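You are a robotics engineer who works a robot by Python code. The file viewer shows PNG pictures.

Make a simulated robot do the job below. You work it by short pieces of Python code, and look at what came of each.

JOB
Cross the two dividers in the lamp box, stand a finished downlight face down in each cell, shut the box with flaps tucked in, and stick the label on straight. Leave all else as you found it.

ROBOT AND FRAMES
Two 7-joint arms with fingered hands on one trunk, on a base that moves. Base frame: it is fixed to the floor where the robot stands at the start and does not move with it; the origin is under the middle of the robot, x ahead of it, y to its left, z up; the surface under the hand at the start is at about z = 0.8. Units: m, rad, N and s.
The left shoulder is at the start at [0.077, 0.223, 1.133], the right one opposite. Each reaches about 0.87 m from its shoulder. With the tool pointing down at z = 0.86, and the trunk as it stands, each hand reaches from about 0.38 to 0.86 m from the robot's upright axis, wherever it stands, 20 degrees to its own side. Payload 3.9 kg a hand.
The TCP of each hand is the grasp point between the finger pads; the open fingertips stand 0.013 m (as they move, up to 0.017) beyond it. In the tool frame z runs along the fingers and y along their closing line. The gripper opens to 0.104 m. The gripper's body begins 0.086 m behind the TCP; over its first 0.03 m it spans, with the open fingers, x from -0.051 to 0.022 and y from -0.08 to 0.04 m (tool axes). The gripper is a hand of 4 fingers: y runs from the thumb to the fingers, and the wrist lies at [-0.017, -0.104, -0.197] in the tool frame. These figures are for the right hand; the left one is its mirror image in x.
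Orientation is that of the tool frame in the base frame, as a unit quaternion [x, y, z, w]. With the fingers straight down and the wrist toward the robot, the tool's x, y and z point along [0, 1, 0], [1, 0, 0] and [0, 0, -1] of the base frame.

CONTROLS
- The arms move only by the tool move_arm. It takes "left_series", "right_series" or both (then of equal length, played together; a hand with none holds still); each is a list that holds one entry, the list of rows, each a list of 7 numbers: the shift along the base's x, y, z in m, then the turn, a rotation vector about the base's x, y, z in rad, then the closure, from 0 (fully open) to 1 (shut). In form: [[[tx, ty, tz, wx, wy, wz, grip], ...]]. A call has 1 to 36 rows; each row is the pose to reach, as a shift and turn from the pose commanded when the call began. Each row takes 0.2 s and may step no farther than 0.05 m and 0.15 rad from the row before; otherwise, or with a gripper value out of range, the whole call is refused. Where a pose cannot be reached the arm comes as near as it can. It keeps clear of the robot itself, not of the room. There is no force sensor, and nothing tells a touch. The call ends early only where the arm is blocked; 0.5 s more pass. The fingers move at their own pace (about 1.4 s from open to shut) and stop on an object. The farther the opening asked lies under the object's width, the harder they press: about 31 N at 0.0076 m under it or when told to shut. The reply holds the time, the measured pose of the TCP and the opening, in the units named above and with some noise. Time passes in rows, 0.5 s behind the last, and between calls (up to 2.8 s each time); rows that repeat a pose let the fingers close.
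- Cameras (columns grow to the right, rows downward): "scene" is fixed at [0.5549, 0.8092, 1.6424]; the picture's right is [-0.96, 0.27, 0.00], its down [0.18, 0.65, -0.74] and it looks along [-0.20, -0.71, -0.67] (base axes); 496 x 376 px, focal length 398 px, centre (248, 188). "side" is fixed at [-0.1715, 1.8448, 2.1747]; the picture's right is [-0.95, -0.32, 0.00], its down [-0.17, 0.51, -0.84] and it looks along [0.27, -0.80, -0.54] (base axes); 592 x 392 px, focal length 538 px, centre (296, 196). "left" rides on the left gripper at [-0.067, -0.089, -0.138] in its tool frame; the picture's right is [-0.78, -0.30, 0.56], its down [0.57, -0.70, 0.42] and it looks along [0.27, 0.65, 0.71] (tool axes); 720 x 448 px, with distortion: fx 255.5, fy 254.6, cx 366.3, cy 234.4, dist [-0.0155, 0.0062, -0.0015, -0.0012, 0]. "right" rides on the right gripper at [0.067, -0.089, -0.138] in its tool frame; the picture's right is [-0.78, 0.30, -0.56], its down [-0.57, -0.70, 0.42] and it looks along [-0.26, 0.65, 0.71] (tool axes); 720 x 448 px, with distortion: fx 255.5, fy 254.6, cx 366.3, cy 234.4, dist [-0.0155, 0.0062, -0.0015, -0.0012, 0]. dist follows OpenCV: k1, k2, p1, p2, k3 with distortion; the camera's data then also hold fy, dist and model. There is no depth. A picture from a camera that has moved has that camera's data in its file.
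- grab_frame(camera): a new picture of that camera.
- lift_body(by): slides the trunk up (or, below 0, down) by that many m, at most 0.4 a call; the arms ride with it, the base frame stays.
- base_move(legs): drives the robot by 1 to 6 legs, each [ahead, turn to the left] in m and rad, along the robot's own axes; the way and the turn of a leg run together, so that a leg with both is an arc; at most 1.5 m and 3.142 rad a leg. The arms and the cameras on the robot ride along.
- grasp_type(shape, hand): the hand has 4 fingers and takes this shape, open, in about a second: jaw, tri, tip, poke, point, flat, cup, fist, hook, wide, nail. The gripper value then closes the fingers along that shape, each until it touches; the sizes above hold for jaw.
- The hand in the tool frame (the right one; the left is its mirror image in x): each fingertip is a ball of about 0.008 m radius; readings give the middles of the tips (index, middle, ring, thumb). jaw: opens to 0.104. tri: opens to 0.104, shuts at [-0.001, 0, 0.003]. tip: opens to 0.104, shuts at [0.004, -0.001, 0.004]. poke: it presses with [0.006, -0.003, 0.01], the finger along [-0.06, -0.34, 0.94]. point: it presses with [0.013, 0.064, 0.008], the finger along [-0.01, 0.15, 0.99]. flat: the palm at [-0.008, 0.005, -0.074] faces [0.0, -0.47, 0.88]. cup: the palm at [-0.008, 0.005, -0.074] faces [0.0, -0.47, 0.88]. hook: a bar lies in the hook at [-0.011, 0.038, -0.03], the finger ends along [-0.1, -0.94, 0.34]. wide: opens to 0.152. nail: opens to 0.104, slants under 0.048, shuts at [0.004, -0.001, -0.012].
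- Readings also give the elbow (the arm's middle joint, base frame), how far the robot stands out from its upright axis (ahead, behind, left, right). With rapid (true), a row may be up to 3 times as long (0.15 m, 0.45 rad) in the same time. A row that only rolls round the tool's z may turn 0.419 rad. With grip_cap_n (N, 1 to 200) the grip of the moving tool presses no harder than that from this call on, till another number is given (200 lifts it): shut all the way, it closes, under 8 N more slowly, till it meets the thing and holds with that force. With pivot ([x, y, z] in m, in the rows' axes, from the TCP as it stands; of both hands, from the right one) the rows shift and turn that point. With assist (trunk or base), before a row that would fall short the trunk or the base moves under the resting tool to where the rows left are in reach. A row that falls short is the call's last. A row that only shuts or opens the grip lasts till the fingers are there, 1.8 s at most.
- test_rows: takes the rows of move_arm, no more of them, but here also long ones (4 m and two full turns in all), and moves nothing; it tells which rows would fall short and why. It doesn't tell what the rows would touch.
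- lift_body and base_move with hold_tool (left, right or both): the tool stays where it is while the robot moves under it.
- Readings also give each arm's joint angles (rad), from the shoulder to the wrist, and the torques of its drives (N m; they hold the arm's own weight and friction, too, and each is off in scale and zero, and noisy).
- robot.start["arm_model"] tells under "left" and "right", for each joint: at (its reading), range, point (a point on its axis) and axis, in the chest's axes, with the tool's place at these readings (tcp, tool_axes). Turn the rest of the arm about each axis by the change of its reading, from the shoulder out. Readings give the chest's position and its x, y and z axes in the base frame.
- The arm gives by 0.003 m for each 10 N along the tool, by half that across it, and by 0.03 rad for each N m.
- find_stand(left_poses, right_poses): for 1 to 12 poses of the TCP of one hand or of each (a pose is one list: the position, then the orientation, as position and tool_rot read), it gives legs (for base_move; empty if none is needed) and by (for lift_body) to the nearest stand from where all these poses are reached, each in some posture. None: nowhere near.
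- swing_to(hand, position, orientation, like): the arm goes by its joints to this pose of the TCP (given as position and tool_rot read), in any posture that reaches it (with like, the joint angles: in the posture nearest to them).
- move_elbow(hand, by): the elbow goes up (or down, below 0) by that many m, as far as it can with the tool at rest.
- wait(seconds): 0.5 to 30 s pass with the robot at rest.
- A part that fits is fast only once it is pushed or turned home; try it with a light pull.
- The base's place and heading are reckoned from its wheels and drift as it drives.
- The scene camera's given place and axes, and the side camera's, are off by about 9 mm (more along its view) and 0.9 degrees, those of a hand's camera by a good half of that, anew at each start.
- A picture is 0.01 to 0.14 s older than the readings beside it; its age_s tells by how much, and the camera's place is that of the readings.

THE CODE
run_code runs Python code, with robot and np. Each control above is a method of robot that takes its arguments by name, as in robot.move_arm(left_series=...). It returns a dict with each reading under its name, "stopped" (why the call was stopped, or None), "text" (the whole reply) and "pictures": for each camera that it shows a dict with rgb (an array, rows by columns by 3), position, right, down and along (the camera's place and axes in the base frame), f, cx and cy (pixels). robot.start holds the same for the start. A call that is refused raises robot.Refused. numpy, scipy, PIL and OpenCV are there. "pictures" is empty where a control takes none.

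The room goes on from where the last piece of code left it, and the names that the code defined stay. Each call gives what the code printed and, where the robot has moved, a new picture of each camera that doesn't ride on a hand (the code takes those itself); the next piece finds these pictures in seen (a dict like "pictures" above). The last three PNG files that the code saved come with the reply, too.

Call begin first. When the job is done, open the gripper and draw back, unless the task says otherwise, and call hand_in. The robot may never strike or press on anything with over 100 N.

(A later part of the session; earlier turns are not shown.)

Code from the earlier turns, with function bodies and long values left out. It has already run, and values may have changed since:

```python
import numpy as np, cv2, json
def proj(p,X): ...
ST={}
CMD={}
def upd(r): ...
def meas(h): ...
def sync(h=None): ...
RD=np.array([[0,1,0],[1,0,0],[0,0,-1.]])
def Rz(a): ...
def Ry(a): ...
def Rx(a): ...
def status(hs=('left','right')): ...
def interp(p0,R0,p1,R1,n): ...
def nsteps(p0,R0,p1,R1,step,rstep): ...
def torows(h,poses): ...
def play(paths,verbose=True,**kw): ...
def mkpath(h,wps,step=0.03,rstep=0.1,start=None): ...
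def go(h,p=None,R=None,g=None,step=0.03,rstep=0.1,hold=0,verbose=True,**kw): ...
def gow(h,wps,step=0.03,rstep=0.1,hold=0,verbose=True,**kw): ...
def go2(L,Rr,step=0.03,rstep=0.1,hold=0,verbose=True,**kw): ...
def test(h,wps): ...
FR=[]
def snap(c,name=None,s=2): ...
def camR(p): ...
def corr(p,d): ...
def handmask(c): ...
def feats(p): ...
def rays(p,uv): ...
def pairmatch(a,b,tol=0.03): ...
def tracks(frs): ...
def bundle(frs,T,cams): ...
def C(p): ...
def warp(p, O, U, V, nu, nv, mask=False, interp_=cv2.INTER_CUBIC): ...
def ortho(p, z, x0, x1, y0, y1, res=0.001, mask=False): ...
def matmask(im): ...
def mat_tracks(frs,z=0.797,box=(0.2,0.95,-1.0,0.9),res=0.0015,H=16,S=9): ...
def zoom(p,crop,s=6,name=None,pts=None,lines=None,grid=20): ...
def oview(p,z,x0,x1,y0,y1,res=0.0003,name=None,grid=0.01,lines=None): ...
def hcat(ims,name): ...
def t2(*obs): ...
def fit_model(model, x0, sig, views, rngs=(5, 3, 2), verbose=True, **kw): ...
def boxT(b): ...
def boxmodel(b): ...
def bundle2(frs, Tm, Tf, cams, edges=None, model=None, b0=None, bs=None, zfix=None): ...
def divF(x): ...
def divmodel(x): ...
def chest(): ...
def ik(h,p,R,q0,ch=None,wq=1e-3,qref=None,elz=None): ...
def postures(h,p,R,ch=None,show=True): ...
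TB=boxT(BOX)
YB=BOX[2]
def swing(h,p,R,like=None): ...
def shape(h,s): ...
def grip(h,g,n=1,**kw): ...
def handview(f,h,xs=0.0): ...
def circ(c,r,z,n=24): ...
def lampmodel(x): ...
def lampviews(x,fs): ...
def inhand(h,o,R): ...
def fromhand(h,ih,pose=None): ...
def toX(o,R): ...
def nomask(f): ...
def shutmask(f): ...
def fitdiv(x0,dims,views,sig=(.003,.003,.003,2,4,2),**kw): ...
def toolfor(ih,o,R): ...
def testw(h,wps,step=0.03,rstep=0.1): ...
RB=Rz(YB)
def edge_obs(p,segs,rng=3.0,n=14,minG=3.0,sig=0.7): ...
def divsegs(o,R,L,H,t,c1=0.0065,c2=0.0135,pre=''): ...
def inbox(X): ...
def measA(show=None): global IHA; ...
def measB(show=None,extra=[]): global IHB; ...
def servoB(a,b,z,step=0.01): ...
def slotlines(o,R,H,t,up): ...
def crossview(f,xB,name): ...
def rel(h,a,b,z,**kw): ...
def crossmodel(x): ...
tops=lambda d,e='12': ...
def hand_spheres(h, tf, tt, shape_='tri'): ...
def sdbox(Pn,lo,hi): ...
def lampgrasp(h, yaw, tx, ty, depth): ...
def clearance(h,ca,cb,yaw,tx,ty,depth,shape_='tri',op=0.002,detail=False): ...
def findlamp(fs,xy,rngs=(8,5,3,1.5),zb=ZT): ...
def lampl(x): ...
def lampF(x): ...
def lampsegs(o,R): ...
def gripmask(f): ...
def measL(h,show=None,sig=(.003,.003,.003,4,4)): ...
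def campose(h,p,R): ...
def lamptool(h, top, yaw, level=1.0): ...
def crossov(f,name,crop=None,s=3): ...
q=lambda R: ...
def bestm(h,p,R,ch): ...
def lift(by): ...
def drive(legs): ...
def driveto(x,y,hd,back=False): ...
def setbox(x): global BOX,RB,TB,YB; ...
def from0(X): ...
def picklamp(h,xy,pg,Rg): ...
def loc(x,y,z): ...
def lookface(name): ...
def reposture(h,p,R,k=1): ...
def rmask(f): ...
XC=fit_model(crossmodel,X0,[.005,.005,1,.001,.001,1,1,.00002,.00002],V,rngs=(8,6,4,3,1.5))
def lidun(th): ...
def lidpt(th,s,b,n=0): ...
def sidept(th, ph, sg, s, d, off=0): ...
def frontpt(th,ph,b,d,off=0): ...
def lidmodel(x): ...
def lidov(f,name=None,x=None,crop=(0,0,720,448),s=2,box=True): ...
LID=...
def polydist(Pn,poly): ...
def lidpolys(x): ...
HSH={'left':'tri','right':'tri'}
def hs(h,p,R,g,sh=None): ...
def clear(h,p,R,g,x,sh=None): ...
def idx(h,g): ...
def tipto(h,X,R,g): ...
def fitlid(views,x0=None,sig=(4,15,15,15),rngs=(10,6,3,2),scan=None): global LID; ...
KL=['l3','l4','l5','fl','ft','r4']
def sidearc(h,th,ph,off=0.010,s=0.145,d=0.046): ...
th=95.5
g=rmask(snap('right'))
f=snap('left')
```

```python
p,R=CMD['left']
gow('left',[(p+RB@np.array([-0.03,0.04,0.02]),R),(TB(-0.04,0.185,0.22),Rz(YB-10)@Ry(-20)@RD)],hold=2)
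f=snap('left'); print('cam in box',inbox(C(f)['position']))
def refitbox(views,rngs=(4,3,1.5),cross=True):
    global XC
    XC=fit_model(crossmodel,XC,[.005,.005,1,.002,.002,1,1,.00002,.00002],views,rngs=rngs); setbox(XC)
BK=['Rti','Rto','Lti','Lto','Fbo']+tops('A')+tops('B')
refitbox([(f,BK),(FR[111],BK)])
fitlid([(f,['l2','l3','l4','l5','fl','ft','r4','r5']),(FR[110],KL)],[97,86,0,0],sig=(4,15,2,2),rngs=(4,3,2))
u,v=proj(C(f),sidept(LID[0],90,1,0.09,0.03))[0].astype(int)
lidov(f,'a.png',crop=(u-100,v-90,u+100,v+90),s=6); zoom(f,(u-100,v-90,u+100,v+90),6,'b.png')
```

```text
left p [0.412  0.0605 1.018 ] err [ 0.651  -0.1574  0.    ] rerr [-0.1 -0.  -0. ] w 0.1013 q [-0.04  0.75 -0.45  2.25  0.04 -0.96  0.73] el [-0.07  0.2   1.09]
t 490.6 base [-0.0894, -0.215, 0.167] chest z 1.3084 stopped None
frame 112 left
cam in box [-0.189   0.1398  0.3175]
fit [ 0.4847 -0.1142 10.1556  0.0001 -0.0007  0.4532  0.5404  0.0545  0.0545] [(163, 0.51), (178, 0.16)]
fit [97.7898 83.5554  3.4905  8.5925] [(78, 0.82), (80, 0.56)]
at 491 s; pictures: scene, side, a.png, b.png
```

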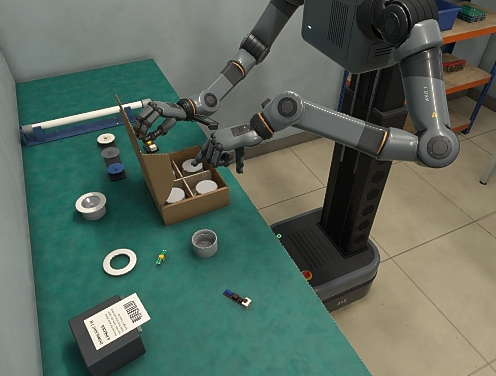

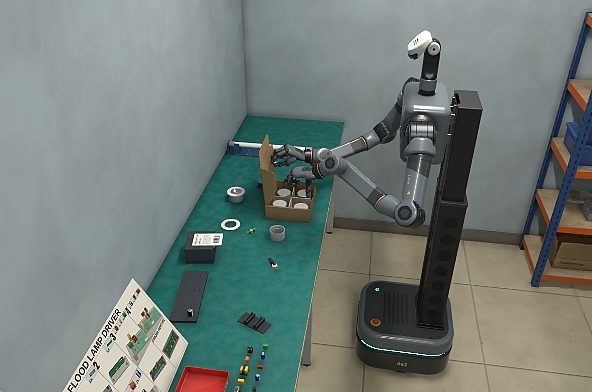

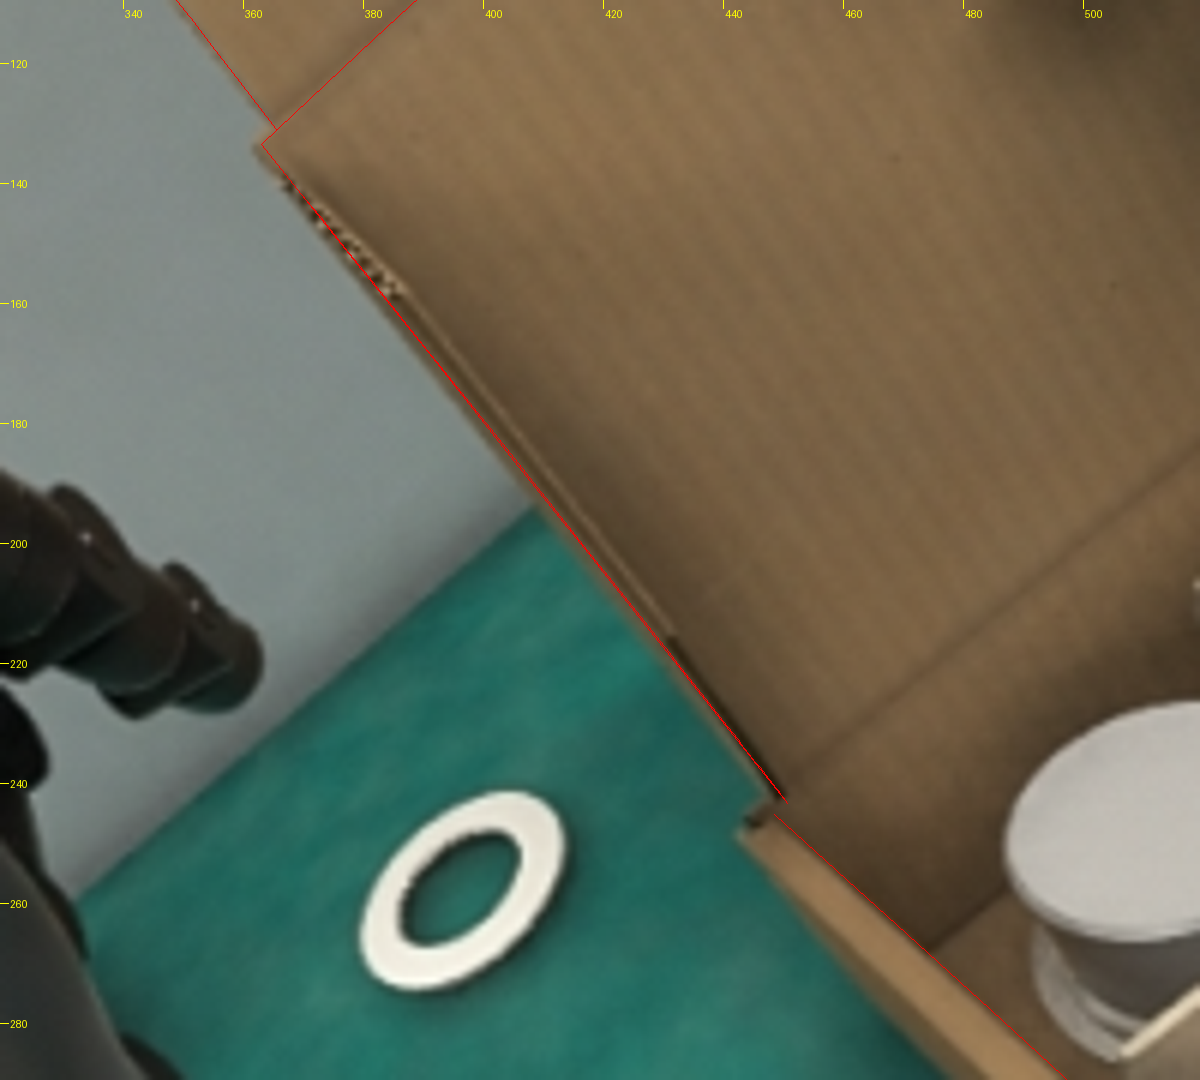

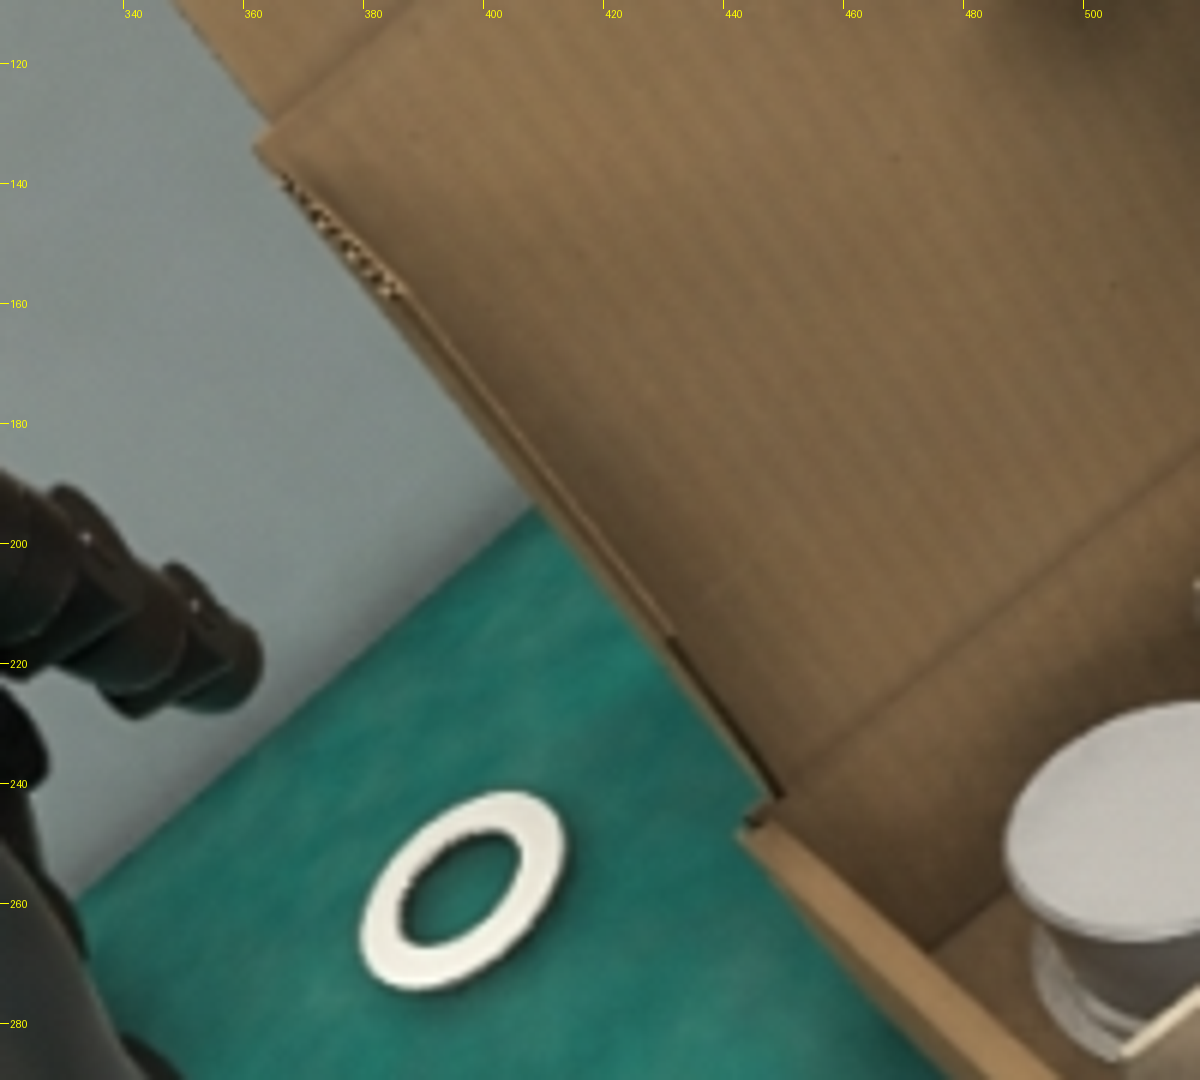

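```python
LID=np.array([96.5,86.,0,1]); th=96.0
gow('right',[(CMD['right'][0]+RB@np.array([-0.07,-0.02,0]),),(TB(-0.03,-0.20,0.23),Rz(YB+15)@Ry(-15)@RD)],step=0.025)
shape('right','tip'); HSH['right']='tip'
RsL=Rz(YB-15)@Ry(-60)@RD; psL=tipto('left',lidpt(th,0.14,0.01,0.016),RsL,0.95)
w=[(TB(-0.02,0.05,0.21),Rz(YB-15)@Ry(-45)@RD,0.95),(psL+RB@np.array([-0.06,0,0]),RsL),(psL,RsL)]
print([min(clear('left',p,R,0.95,LID).values()) for p,R,_ in mkpath('left',w)],clear('left',psL,RsL,0.95,LID))
assert testw('left',w); gow('left',w,step=0.02)
p0,Rp=sidearc('right',th,0,0.024)
w=[(p0+RB@np.array([-0.08,-0.09,0.03]),Rp),(p0+RB@np.array([0,-0.06,0.02]),Rp),(p0,Rp)]
print([min(clear('right',p,R,0,LID).values()) for p,R,_ in mkpath('right',w)])
assert testw('right',w); gow('right',w,step=0.025)
f=rmask(snap('left')); g=snap('right'); KR=['r3','r4','r5','fr','ft']
fitlid([(f,KR),(g,['fr','ft'])],LID,sig=(4,1,2,2),rngs=(6,3,2)); lidov(f,'a.png')
```

```text
right p [ 0.4893 -0.3166  1.028 ] err [-1.1528 -0.2609  0.    ] rerr [-0.   0.   0.1] w 0.006 q [ 0.32  1.27 -0.77  2.23  0.3  -0.78  1.06] el [ 0.15 -0.68  1.22]
t 493.2 base [-0.0894, -0.215, 0.167] chest z 1.308 stopped None
[76, 65, 63, 70, 72, 63, 56, 52, 38, 8] {'lid': 8, 'L': 33, 'R': 103, 'F': 29, 'box': 92, 'table': 162}
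every row is in reach
left p [ 0.568  -0.0797  1.0044] err [-0.6043 -0.5877  0.6743] rerr [ 0.1  0.  -0.2] w 0.0043 q [ 0.3   0.36 -0.62  1.35 -1.84 -0.43  2.32] el [0.05 0.11 1.05]
t 497.9 base [-0.0894, -0.215, 0.167] chest z 1.3085 stopped None
[77, 79, 87, 64, 48, 42, 25, 14, 9]
every row is in reach
right p [ 0.5973 -0.2769  1.0154] err [-1.0641 -0.415  -0.297 ] rerr [ 0.1 -0.1 -0. ] w 0.1034 q [ 0.86  0.98 -0.99  1.71  0.91 -0.93  0.6 ] el [ 0.26 -0.58  1.23]
t 500.5 base [-0.0893, -0.215, 0.167] chest z 1.3086 stopped None
frame 113 left
frame 114 right
fit [96.1716 86.     -2.3931 -4.6147] [(55, 0.68), (14, 0.75)]
at 500 s; pictures: scene, side, a.png
```

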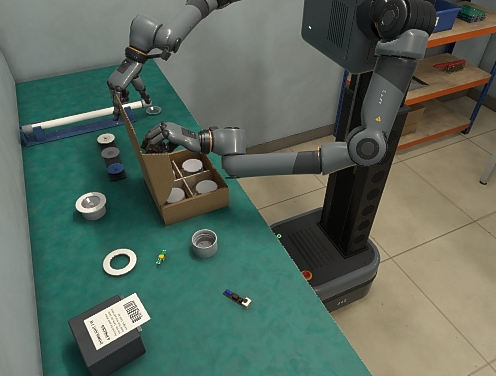

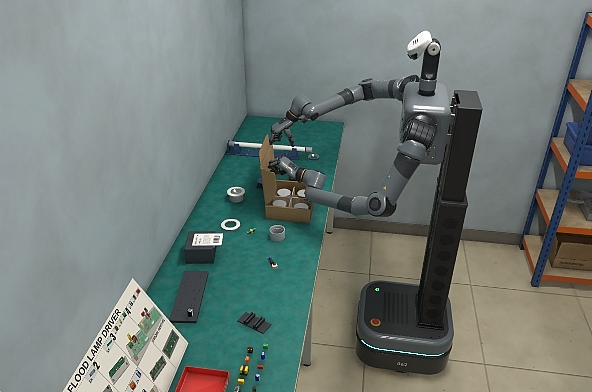

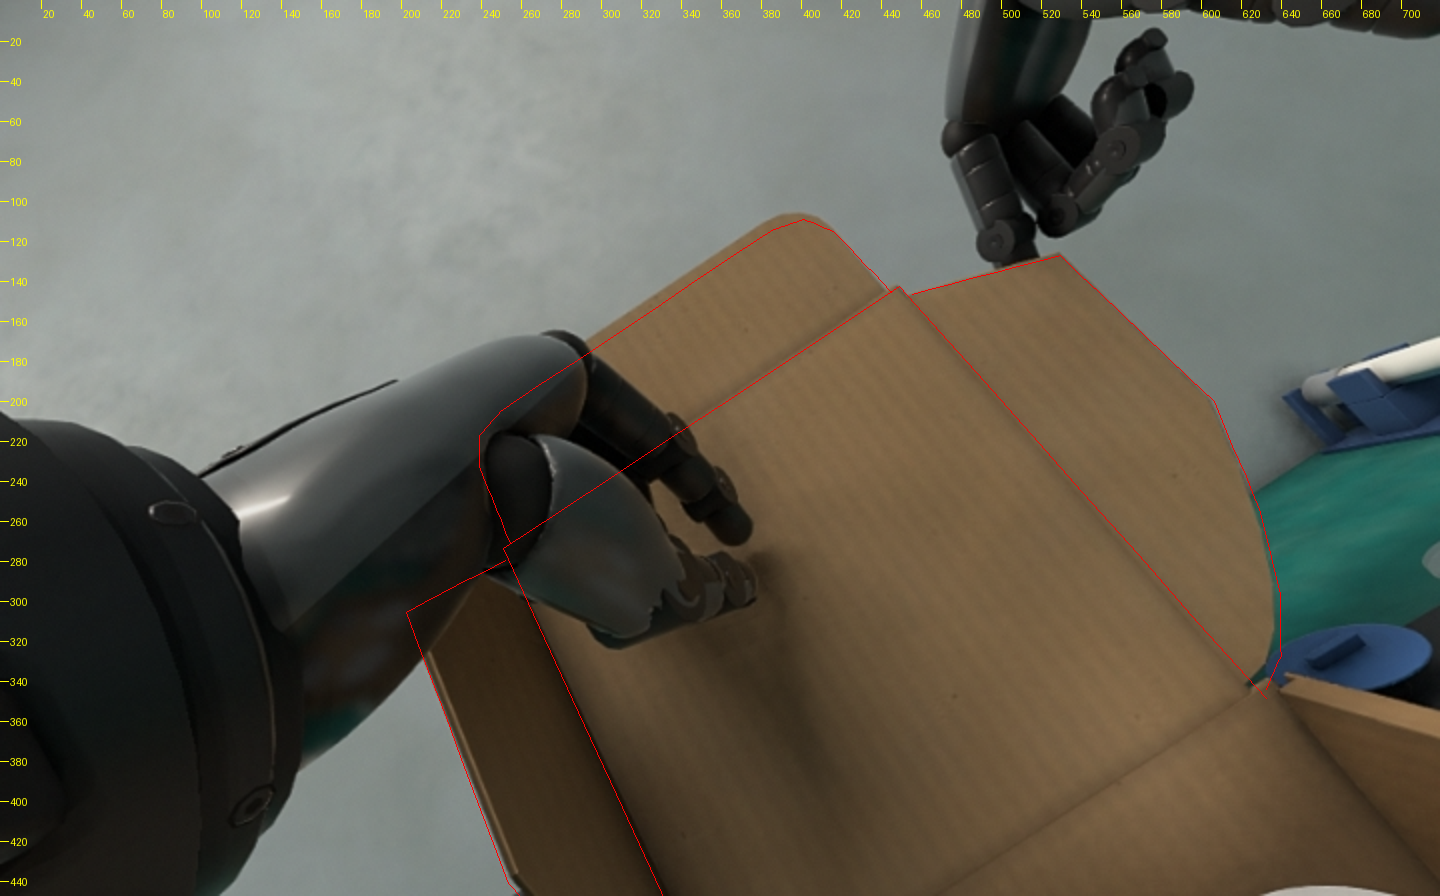

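```python
gow('right',[sidearc('right',np.interp(ph,[0,20,90,120],[95.5,93.3,93.3,94]),ph) for ph in range(0,121,5)],step=0.006,hold=1,verbose=False)
f=rmask(snap('left')); g=snap('right'); KR2=['r2','r3','r4','r5','fr']
fitlid([(f,KR),(g,KR2)],[94,86,114,0],sig=(4,1,15,2),scan=(2,np.arange(100,126,1.5))); lidov(f,'a.png'); lidov(g,'b.png'); print(ST['right_fingertips'])
```

```text
frame 115 left
frame 116 right
fit [ 92.0963  86.     119.3065  -0.104 ] [(28, 0.52), (15, 0.29)]
[[0.0128, 0.0584, 0.0027], [-0.0113, -0.0036, -0.0461], [-0.0306, -0.0072, -0.053], [-0.0005, -0.0609, 0.0014]]
at 506 s; pictures: scene, side, a.png, b.png
```

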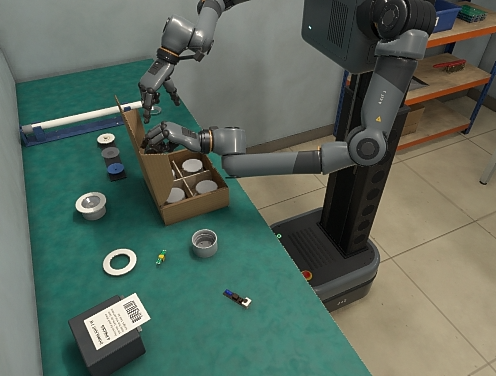

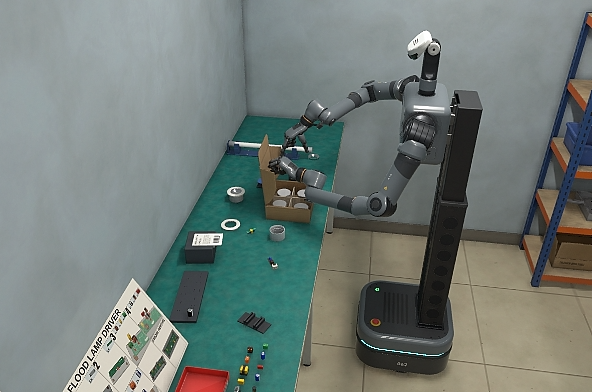

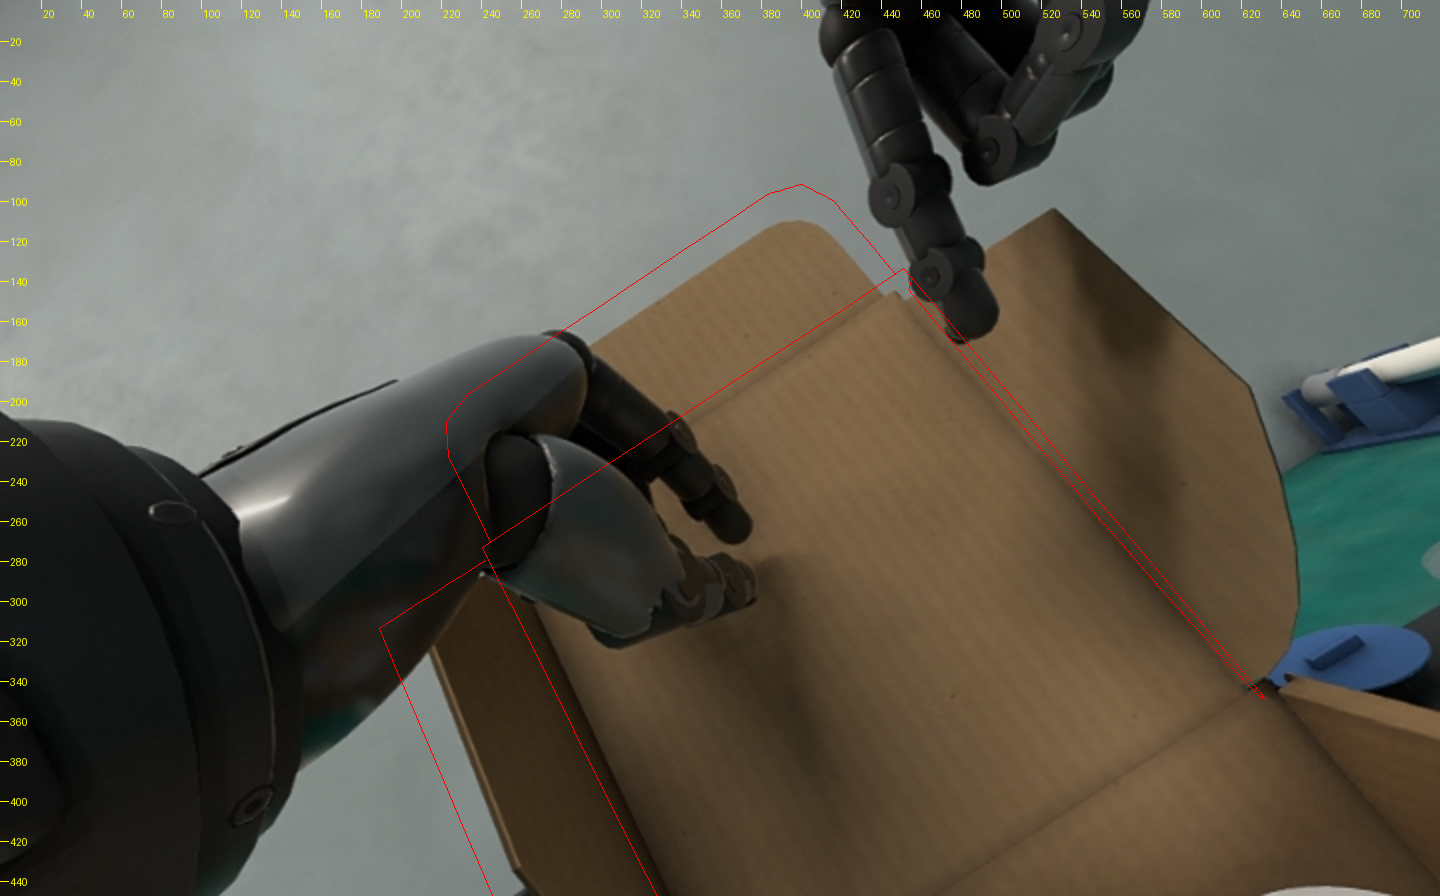

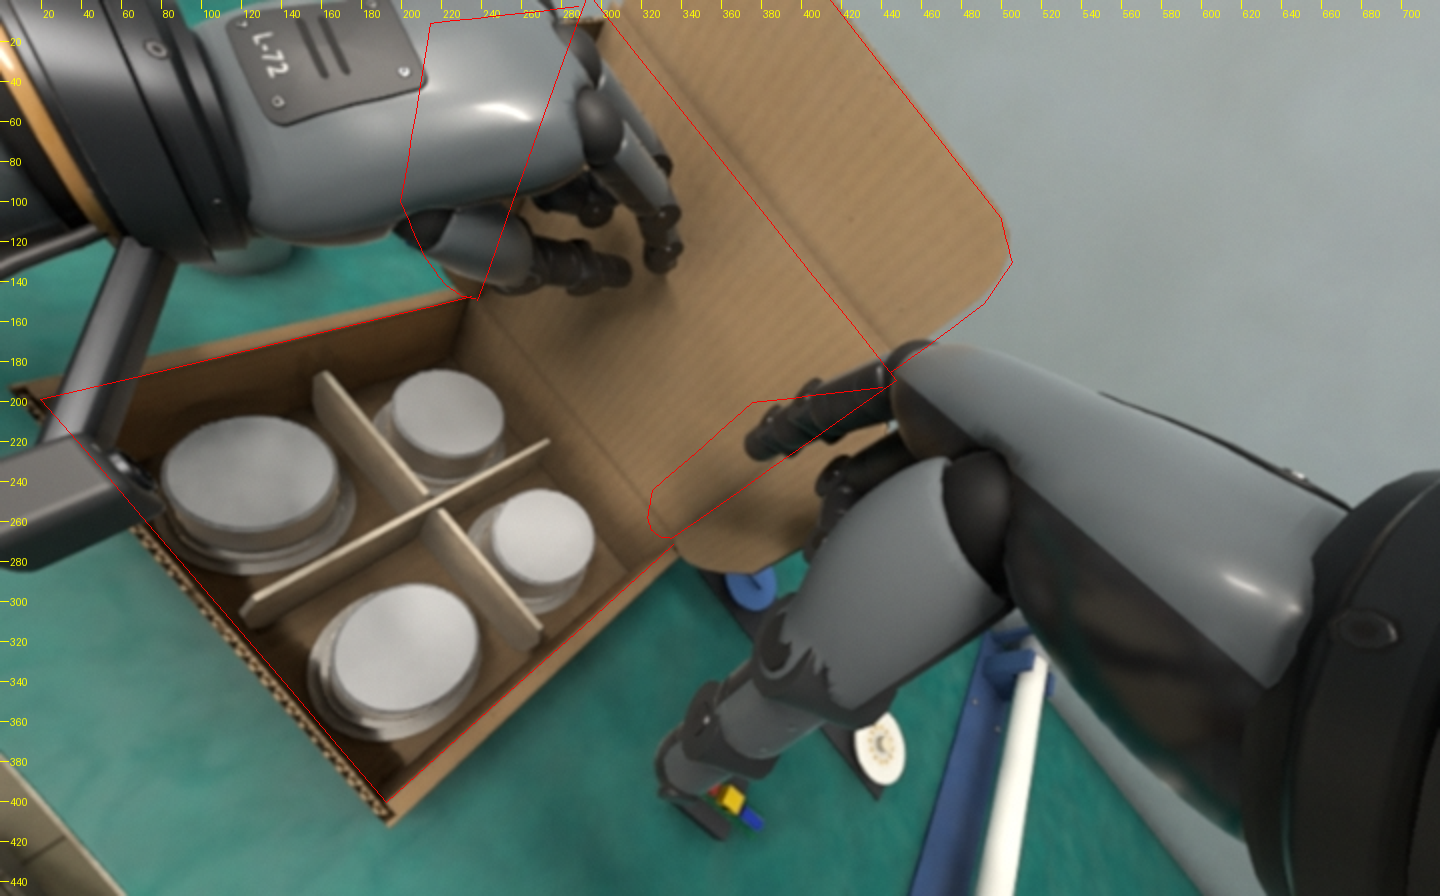

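```python
p,R=CMD['right']
gow('right',[(p+RB@np.array([-0.04,0,0.0]),R),(p+RB@np.array([-0.05,-0.10,0.01]),R)],step=0.02,hold=1)
f=rmask(snap('left')); g=snap('right')
fitlid([(f,KR),(g,['r3','r4','r5','fr','ft','fl'])],[98,86,45,0],sig=(4,1,15,1),scan=(2,np.arange(25,65,1.5))); lidov(f,'a.png'); lidov(g,'b.png')
```

```text
right p [ 0.4825 -0.3384  1.0314] err [-1.1558 -1.0759 -0.3745] rerr [ 0.1 -0.1  0.1] w 0.0982 q [ 0.59  1.39 -0.87  2.22  0.85 -0.88  0.78] el [ 0.18 -0.67  1.27]
t 508.6 base [-0.0894, -0.215, 0.167] chest z 1.3071 stopped None
frame 117 left
frame 118 right
fit [98.3902 86.     52.7254  1.4299] [(39, 0.37), (56, 0.28)]
at 509 s; pictures: scene, side, a.png, b.png
```

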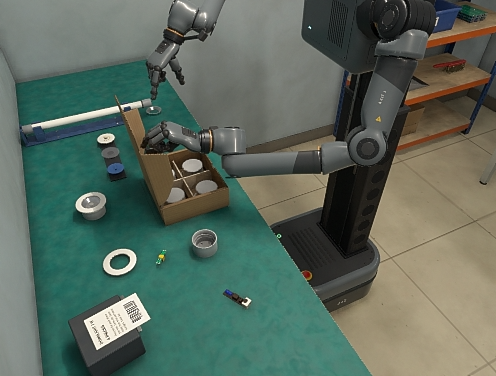

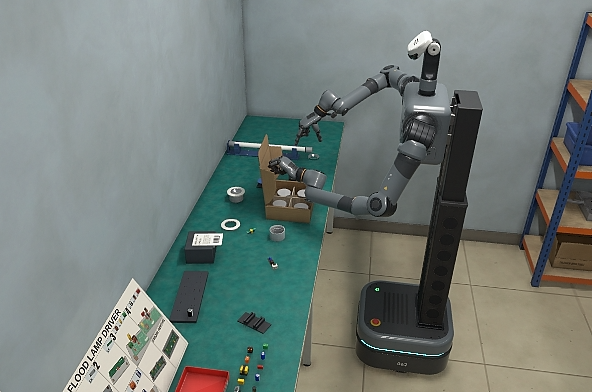

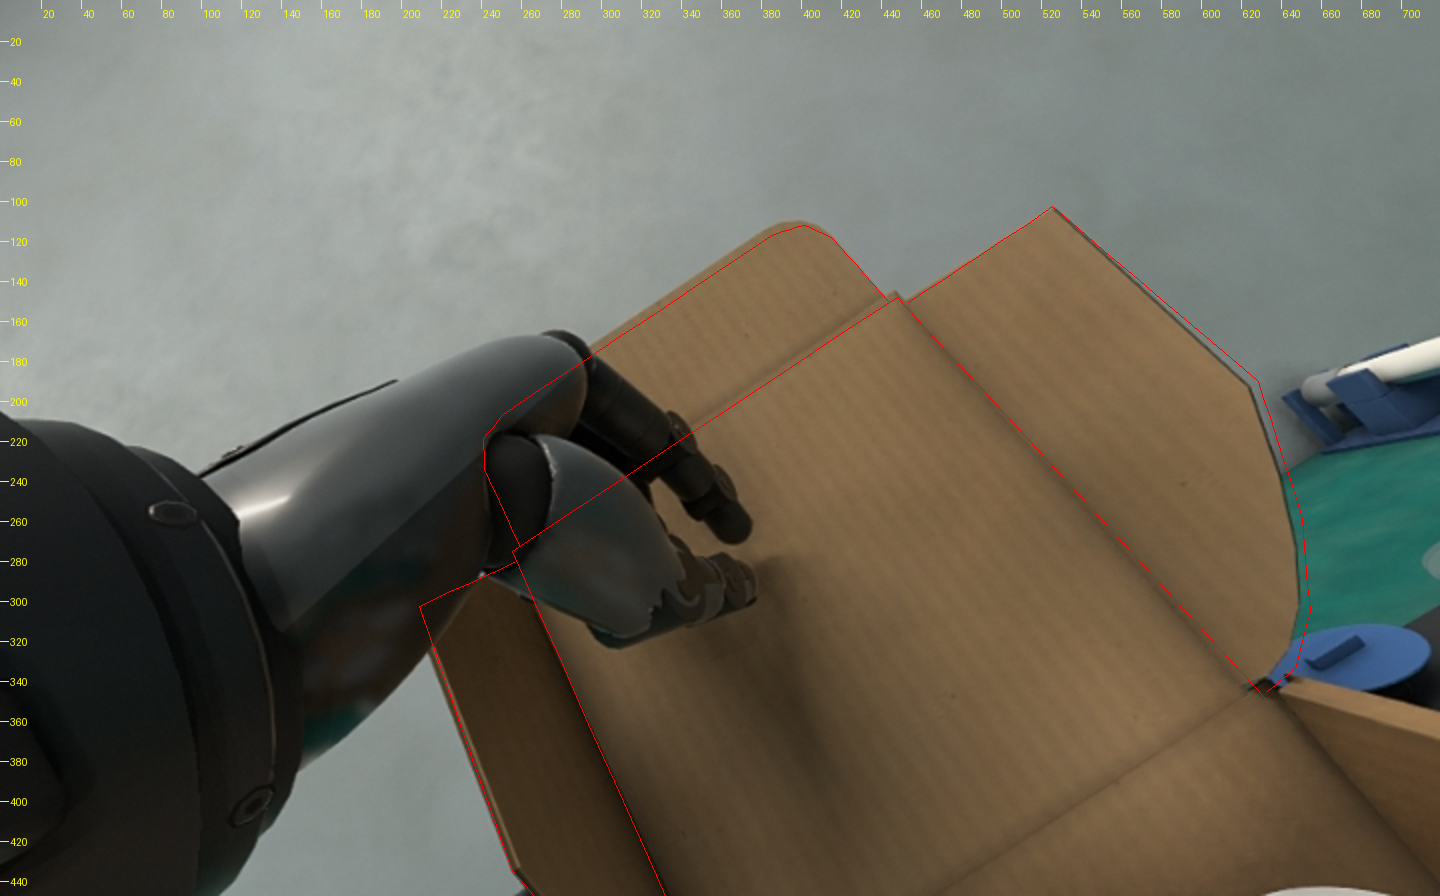

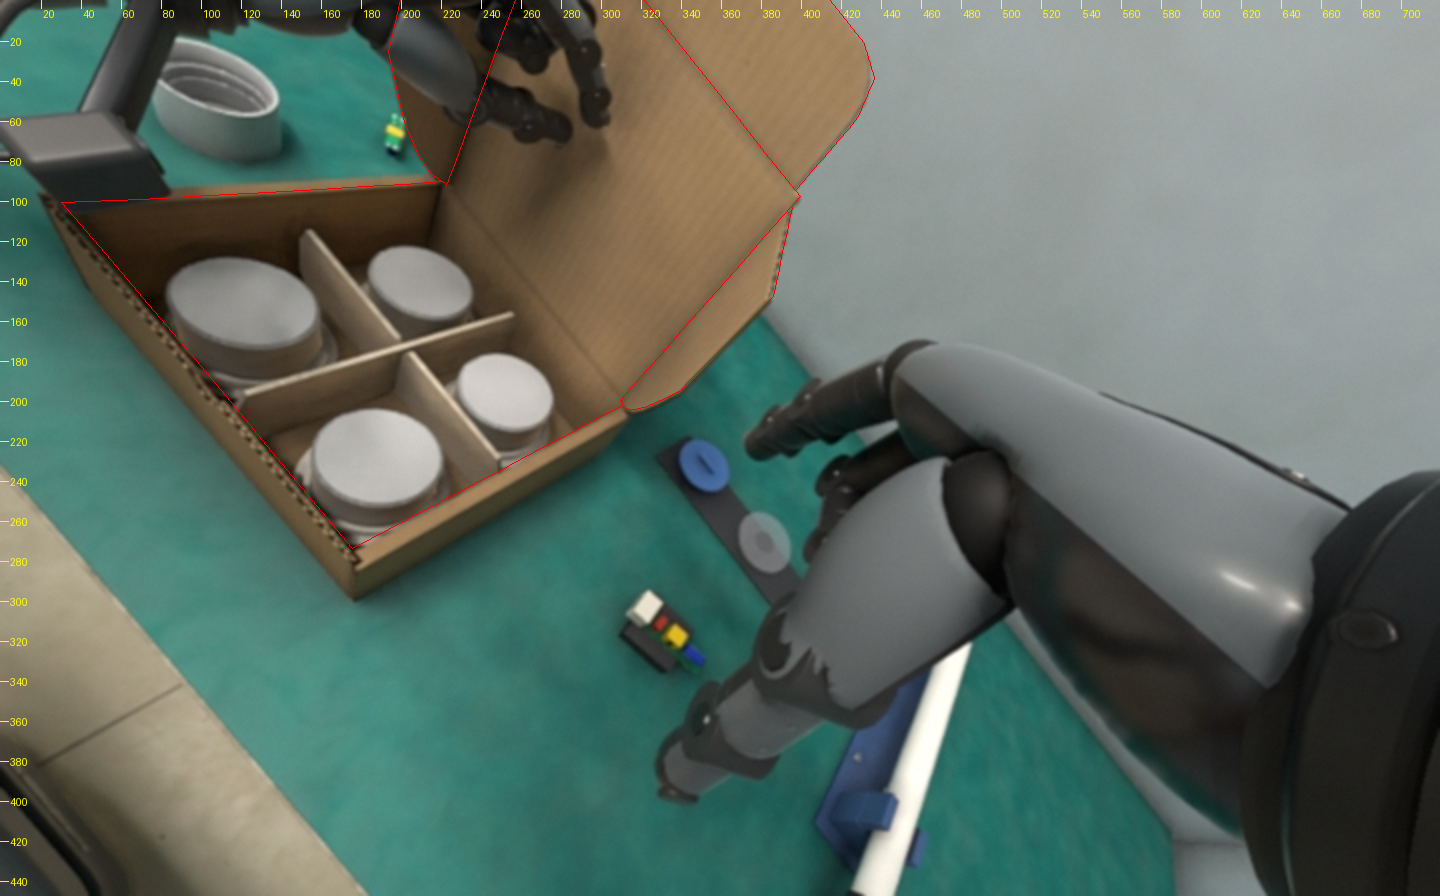

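```python
print(LID, KL, KR, KR2)
fl=snap('left','l.png'); fr=snap('right','r.png')
print(len(FR))
status()
```

```text
[98.3902 86.     52.7254  1.4299] ['l3', 'l4', 'l5', 'fl', 'ft', 'r4'] ['r3', 'r4', 'r5', 'fr', 'ft'] ['r2', 'r3', 'r4', 'r5', 'fr']
frame 119 left
frame 120 right
121
left p [ 0.569  -0.078   1.0036] err [ 0.3957  1.1123 -0.1257] rerr [0.1 0.  0.1] w 0.006 q [ 0.29  0.36 -0.6   1.35 -1.86 -0.42  2.33] el [0.05 0.11 1.05]
right p [ 0.4825 -0.3384  1.0314] err [-1.1558 -1.0759 -0.3745] rerr [ 0.1 -0.1  0.1] w 0.0982 q [ 0.59  1.39 -0.87  2.22  0.85 -0.88  0.78] el [ 0.18 -0.67  1.27]
t 508.6 base [-0.0894, -0.215, 0.167] chest z 1.3071 stopped None
at 509 s; pictures: l.png, r.png
```

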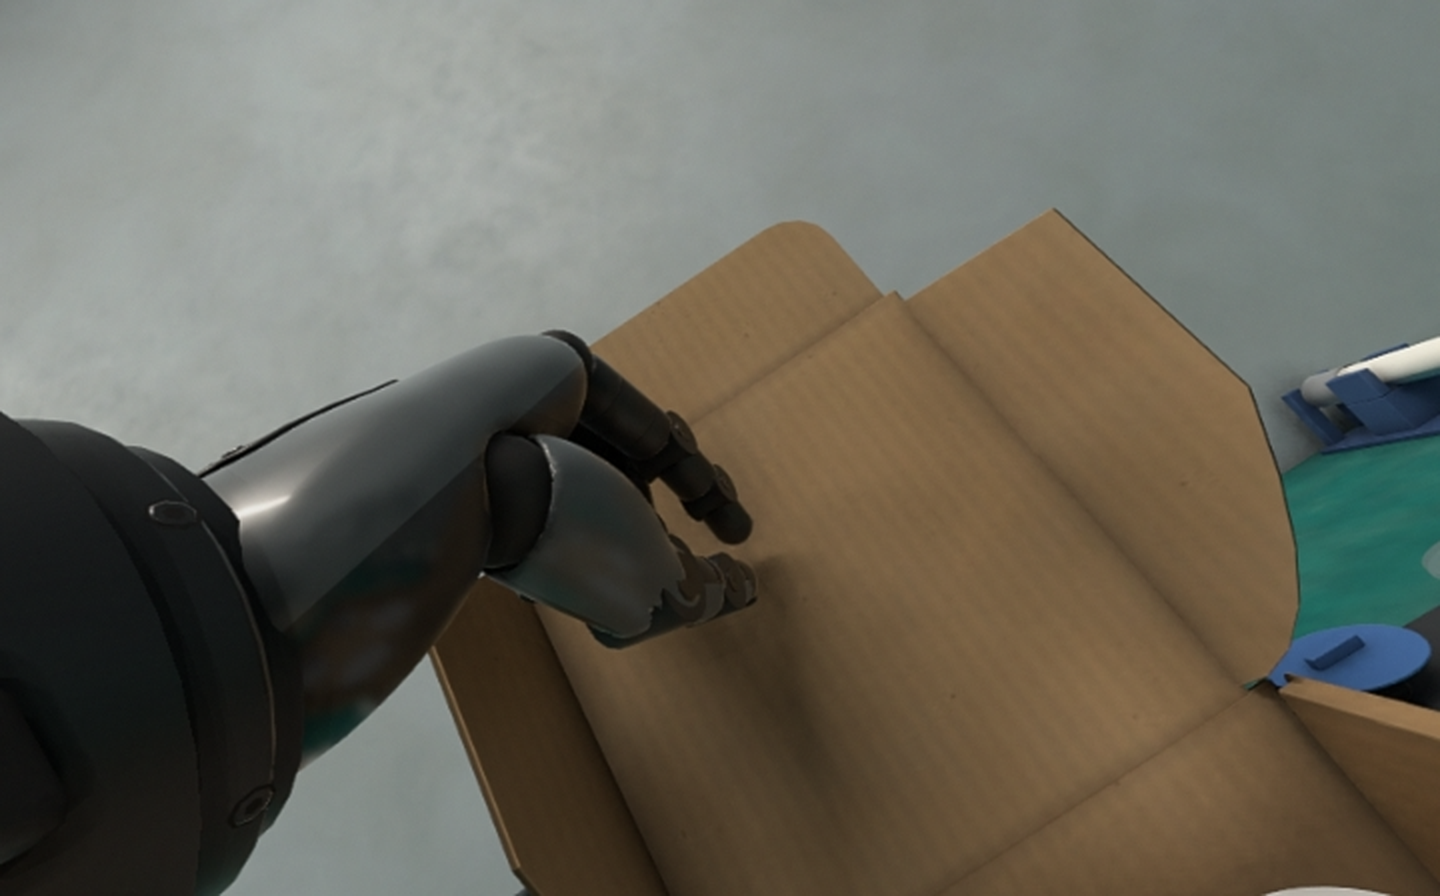

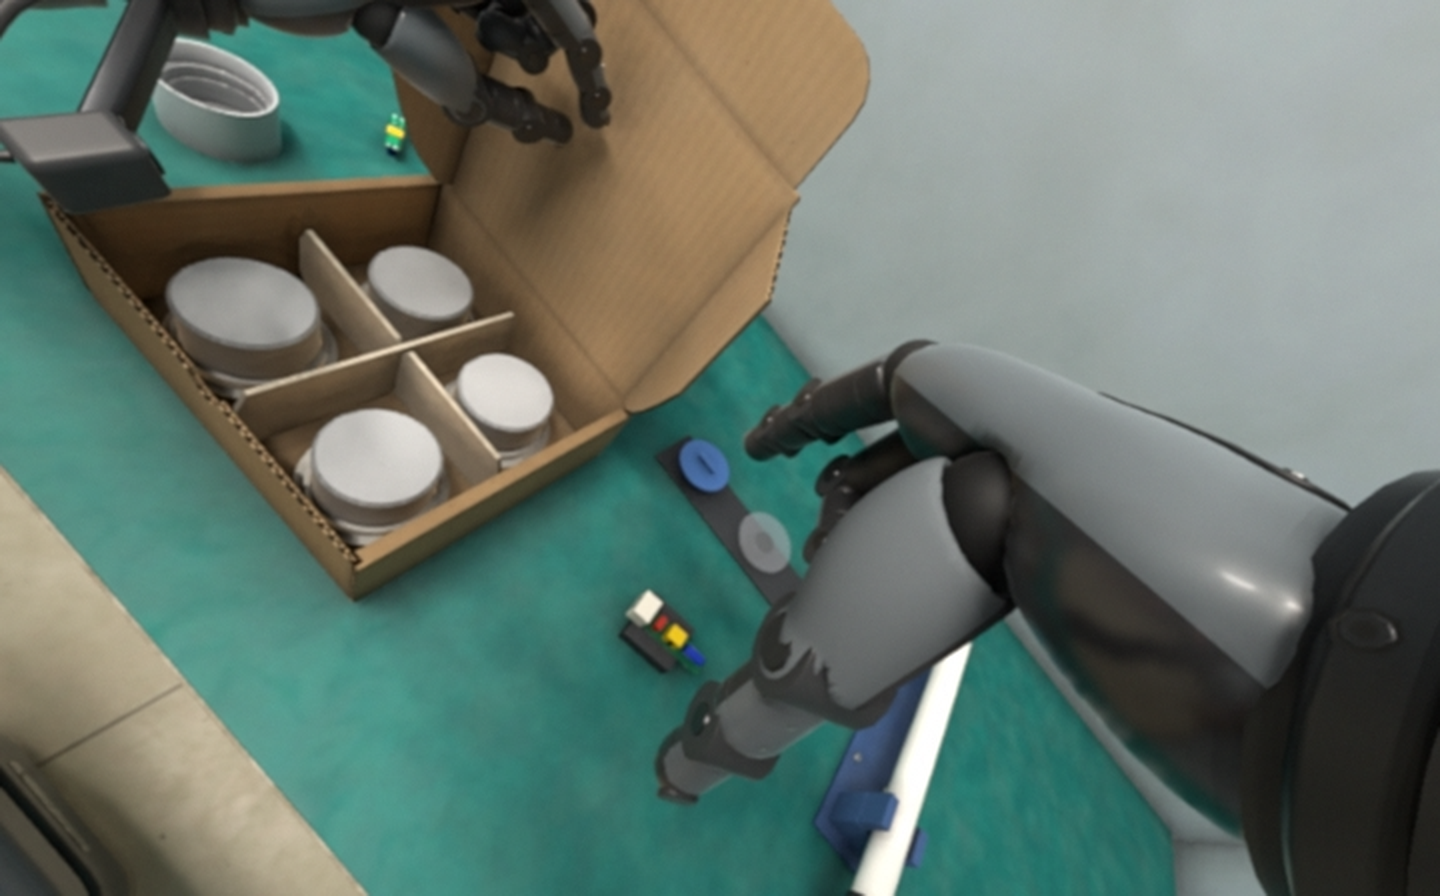

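```python
fitlid([(fl,KR+['r2']),(fr,['r3','r4','r5','fr'])],sig=(4,0.01,15,5),rngs=(5,3,2))
print(LID)
lidov(fl,'a.png'); lidov(fr,'b.png')
print('stop',clear('left',CMD['left'][0],CMD['left'][1],0.95,LID))
th=LID[0]
for ph,off in [(30,0.025),(40,0.02),(50,0.012),(70,0.010),(90,0.01),(105,0.01),(118,0.01)]:
    p,R=sidearc('right',th,ph,off=off,d=0.040)
    x=list(LID); x[2]=max(ph,LID[2])
    print(ph,p.round(3),clear('right',p,R,0,x))
```

```text
fit [98.7618 86.     53.1404  9.292 ] [(61, 0.84), (55, 0.27)]
[98.7618 86.     53.1404  9.292 ]
stop {'lid': 13, 'L': 33, 'R': 103, 'F': 35, 'box': 92, 'table': 162}
30 [ 0.583 -0.28   1.017] {'lid': 36, 'L': 240, 'R': 24, 'F': 40, 'box': 141, 'table': 207}
40 [ 0.571 -0.279  1.019] {'lid': 34, 'L': 237, 'R': 15, 'F': 39, 'box': 140, 'table': 208}
50 [ 0.557 -0.273  1.021] {'lid': 30, 'L': 229, 'R': 2, 'F': 38, 'box': 140, 'table': 210}
70 [ 0.544 -0.263  1.023] {'lid': 29, 'L': 218, 'R': -2, 'F': 38, 'box': 140, 'table': 212}
90 [ 0.536 -0.251  1.023] {'lid': 29, 'L': 205, 'R': -1, 'F': 37, 'box': 141, 'table': 213}
105 [ 0.533 -0.241  1.024] {'lid': 29, 'L': 195, 'R': -1, 'F': 36, 'box': 141, 'table': 213}
118 [ 0.533 -0.231  1.023] {'lid': 28, 'L': 185, 'R': -1, 'F': 35, 'box': 141, 'table': 213}
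at 509 s; pictures: a.png, b.png
```

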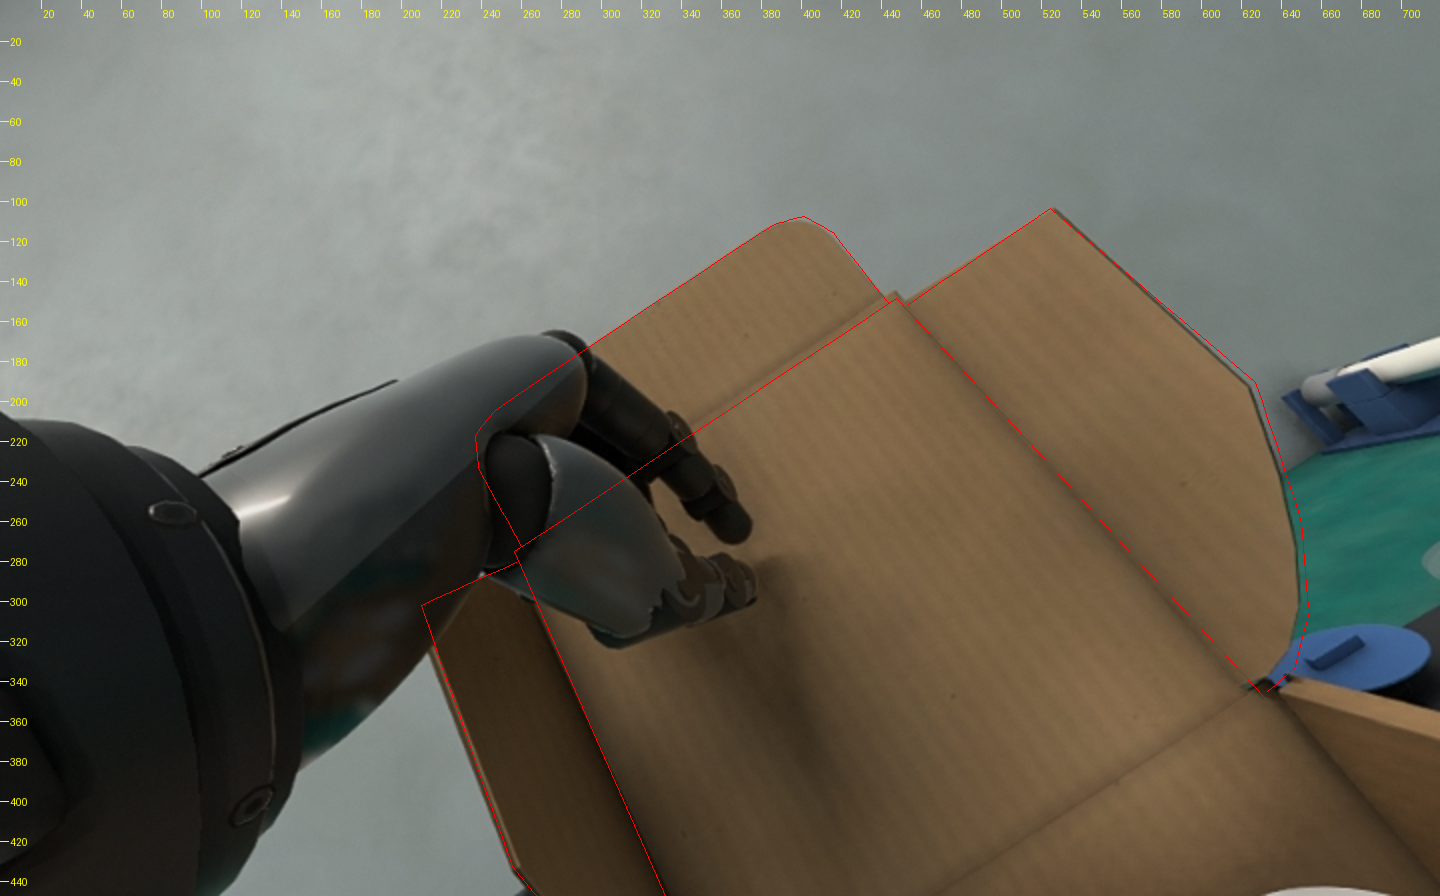

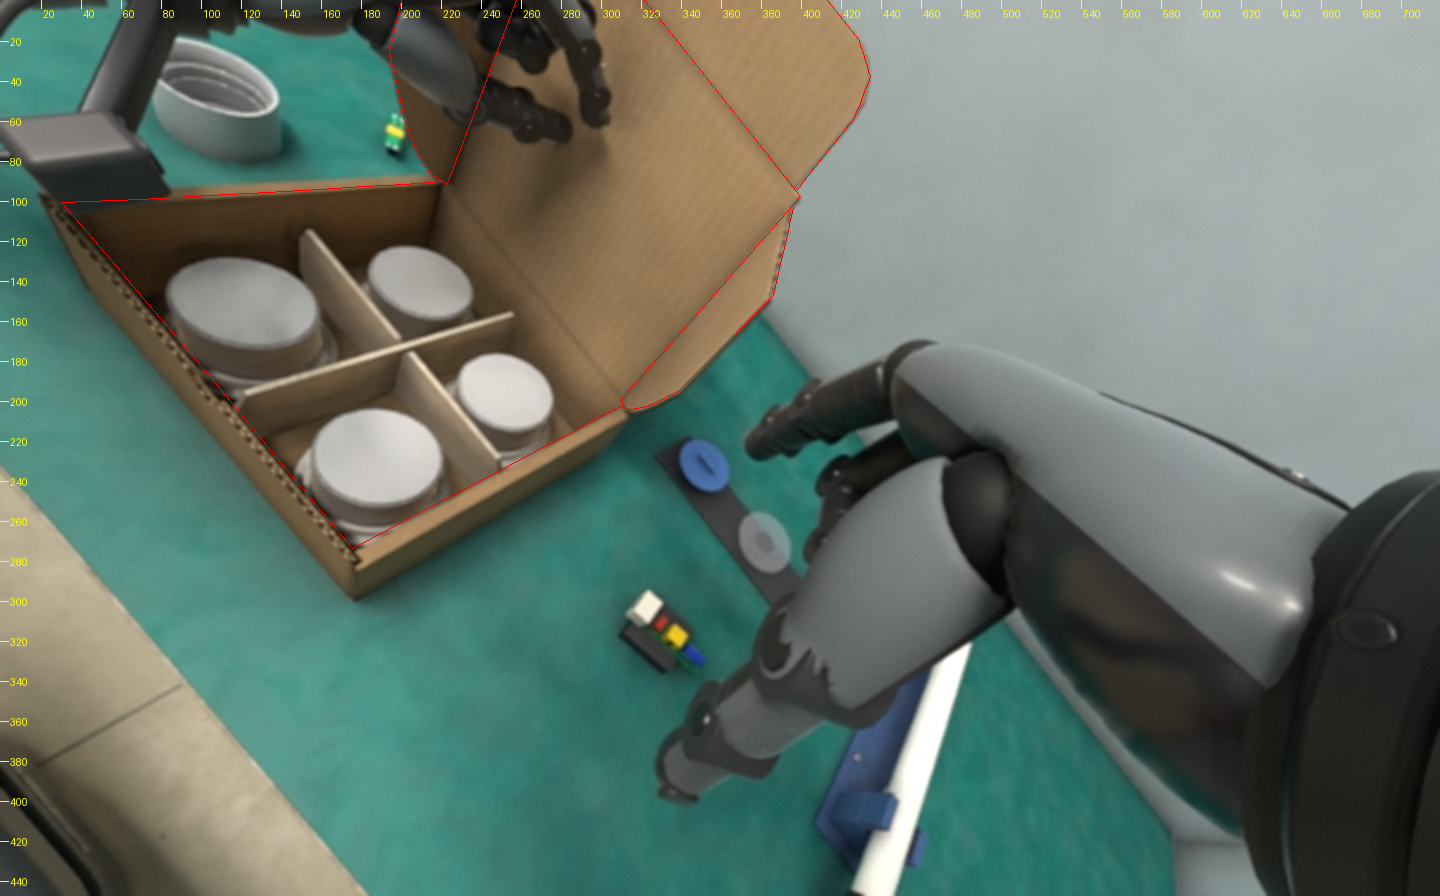

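```python
u,nn=lidun(LID[0]); nW=RB@nn
pL=CMD['left'][0]-nW*0.0115
print(clear('left',pL,CMD['left'][1],0.95,LID))
go('left',pL,CMD['left'][1],0.95,step=0.01)
th=98.3
p0,R0=sidearc('right',th,30,off=0.03,d=0.040)
pa=p0+RB@np.array([0,-0.04,0])
wps=[(pa,R0,0),(p0,R0,0)]
print(testw('right',wps))
gow('right',wps,step=0.03)
wps=[(*sidearc('right',th,ph,off=off,d=0.040),0) for ph,off in [(42,0.018),(52,0.011),(62,0.010),(73,0.01),(84,0.01),(95,0.01)]]
gow('right',wps,step=0.008)
fl=snap('left',None); 
x=list(LID); x[2]=95; x[3]=1.4
fitlid([(fl,['r3','r4','r5','fr','ft','r2'])],x0=x,sig=(4,0.01,15,1),scan=(2,np.arange(60,115,1.)))
lidov(fl,'a.png')
```

```text
{'lid': 2, 'L': 29, 'R': 101, 'F': 27, 'box': 89, 'table': 160}
left p [ 0.5806 -0.0765  1.0026] err [0.808  0.6083 0.6261] rerr [ 0.1 -0.1 -0.1] w 0.006 q [ 0.33  0.36 -0.61  1.31 -1.87 -0.42  2.36] el [0.05 0.11 1.05]
t 509.3 base [-0.0894, -0.215, 0.167] chest z 1.3071 stopped None
every row is in reach
True
right p [ 0.5864 -0.2824  1.0162] err [-0.6215 -0.1843 -0.4179] rerr [ 0.1 -0.1 -0. ] w 0.0982 q [ 0.84  1.02 -0.99  1.77  0.9  -0.93  0.63] el [ 0.25 -0.59  1.23]
t 510.9 base [-0.0894, -0.215, 0.167] chest z 1.3073 stopped None
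right p [ 0.5326 -0.249   1.0238] err [-1.3235 -1.1252  0.4407] rerr [ 0.2 -0.1 -0.3] w 0.0968 q [ 0.79  1.03 -0.98  1.96  0.77 -1.03  0.8 ] el [ 0.24 -0.6   1.22]
t 513.4 base [-0.0894, -0.215, 0.167] chest z 1.3073 stopped None
frame 121 left
fit [99.1418 86.     91.19    1.7645] [(62, 0.31)]
at 514 s; pictures: scene, side, a.png
```

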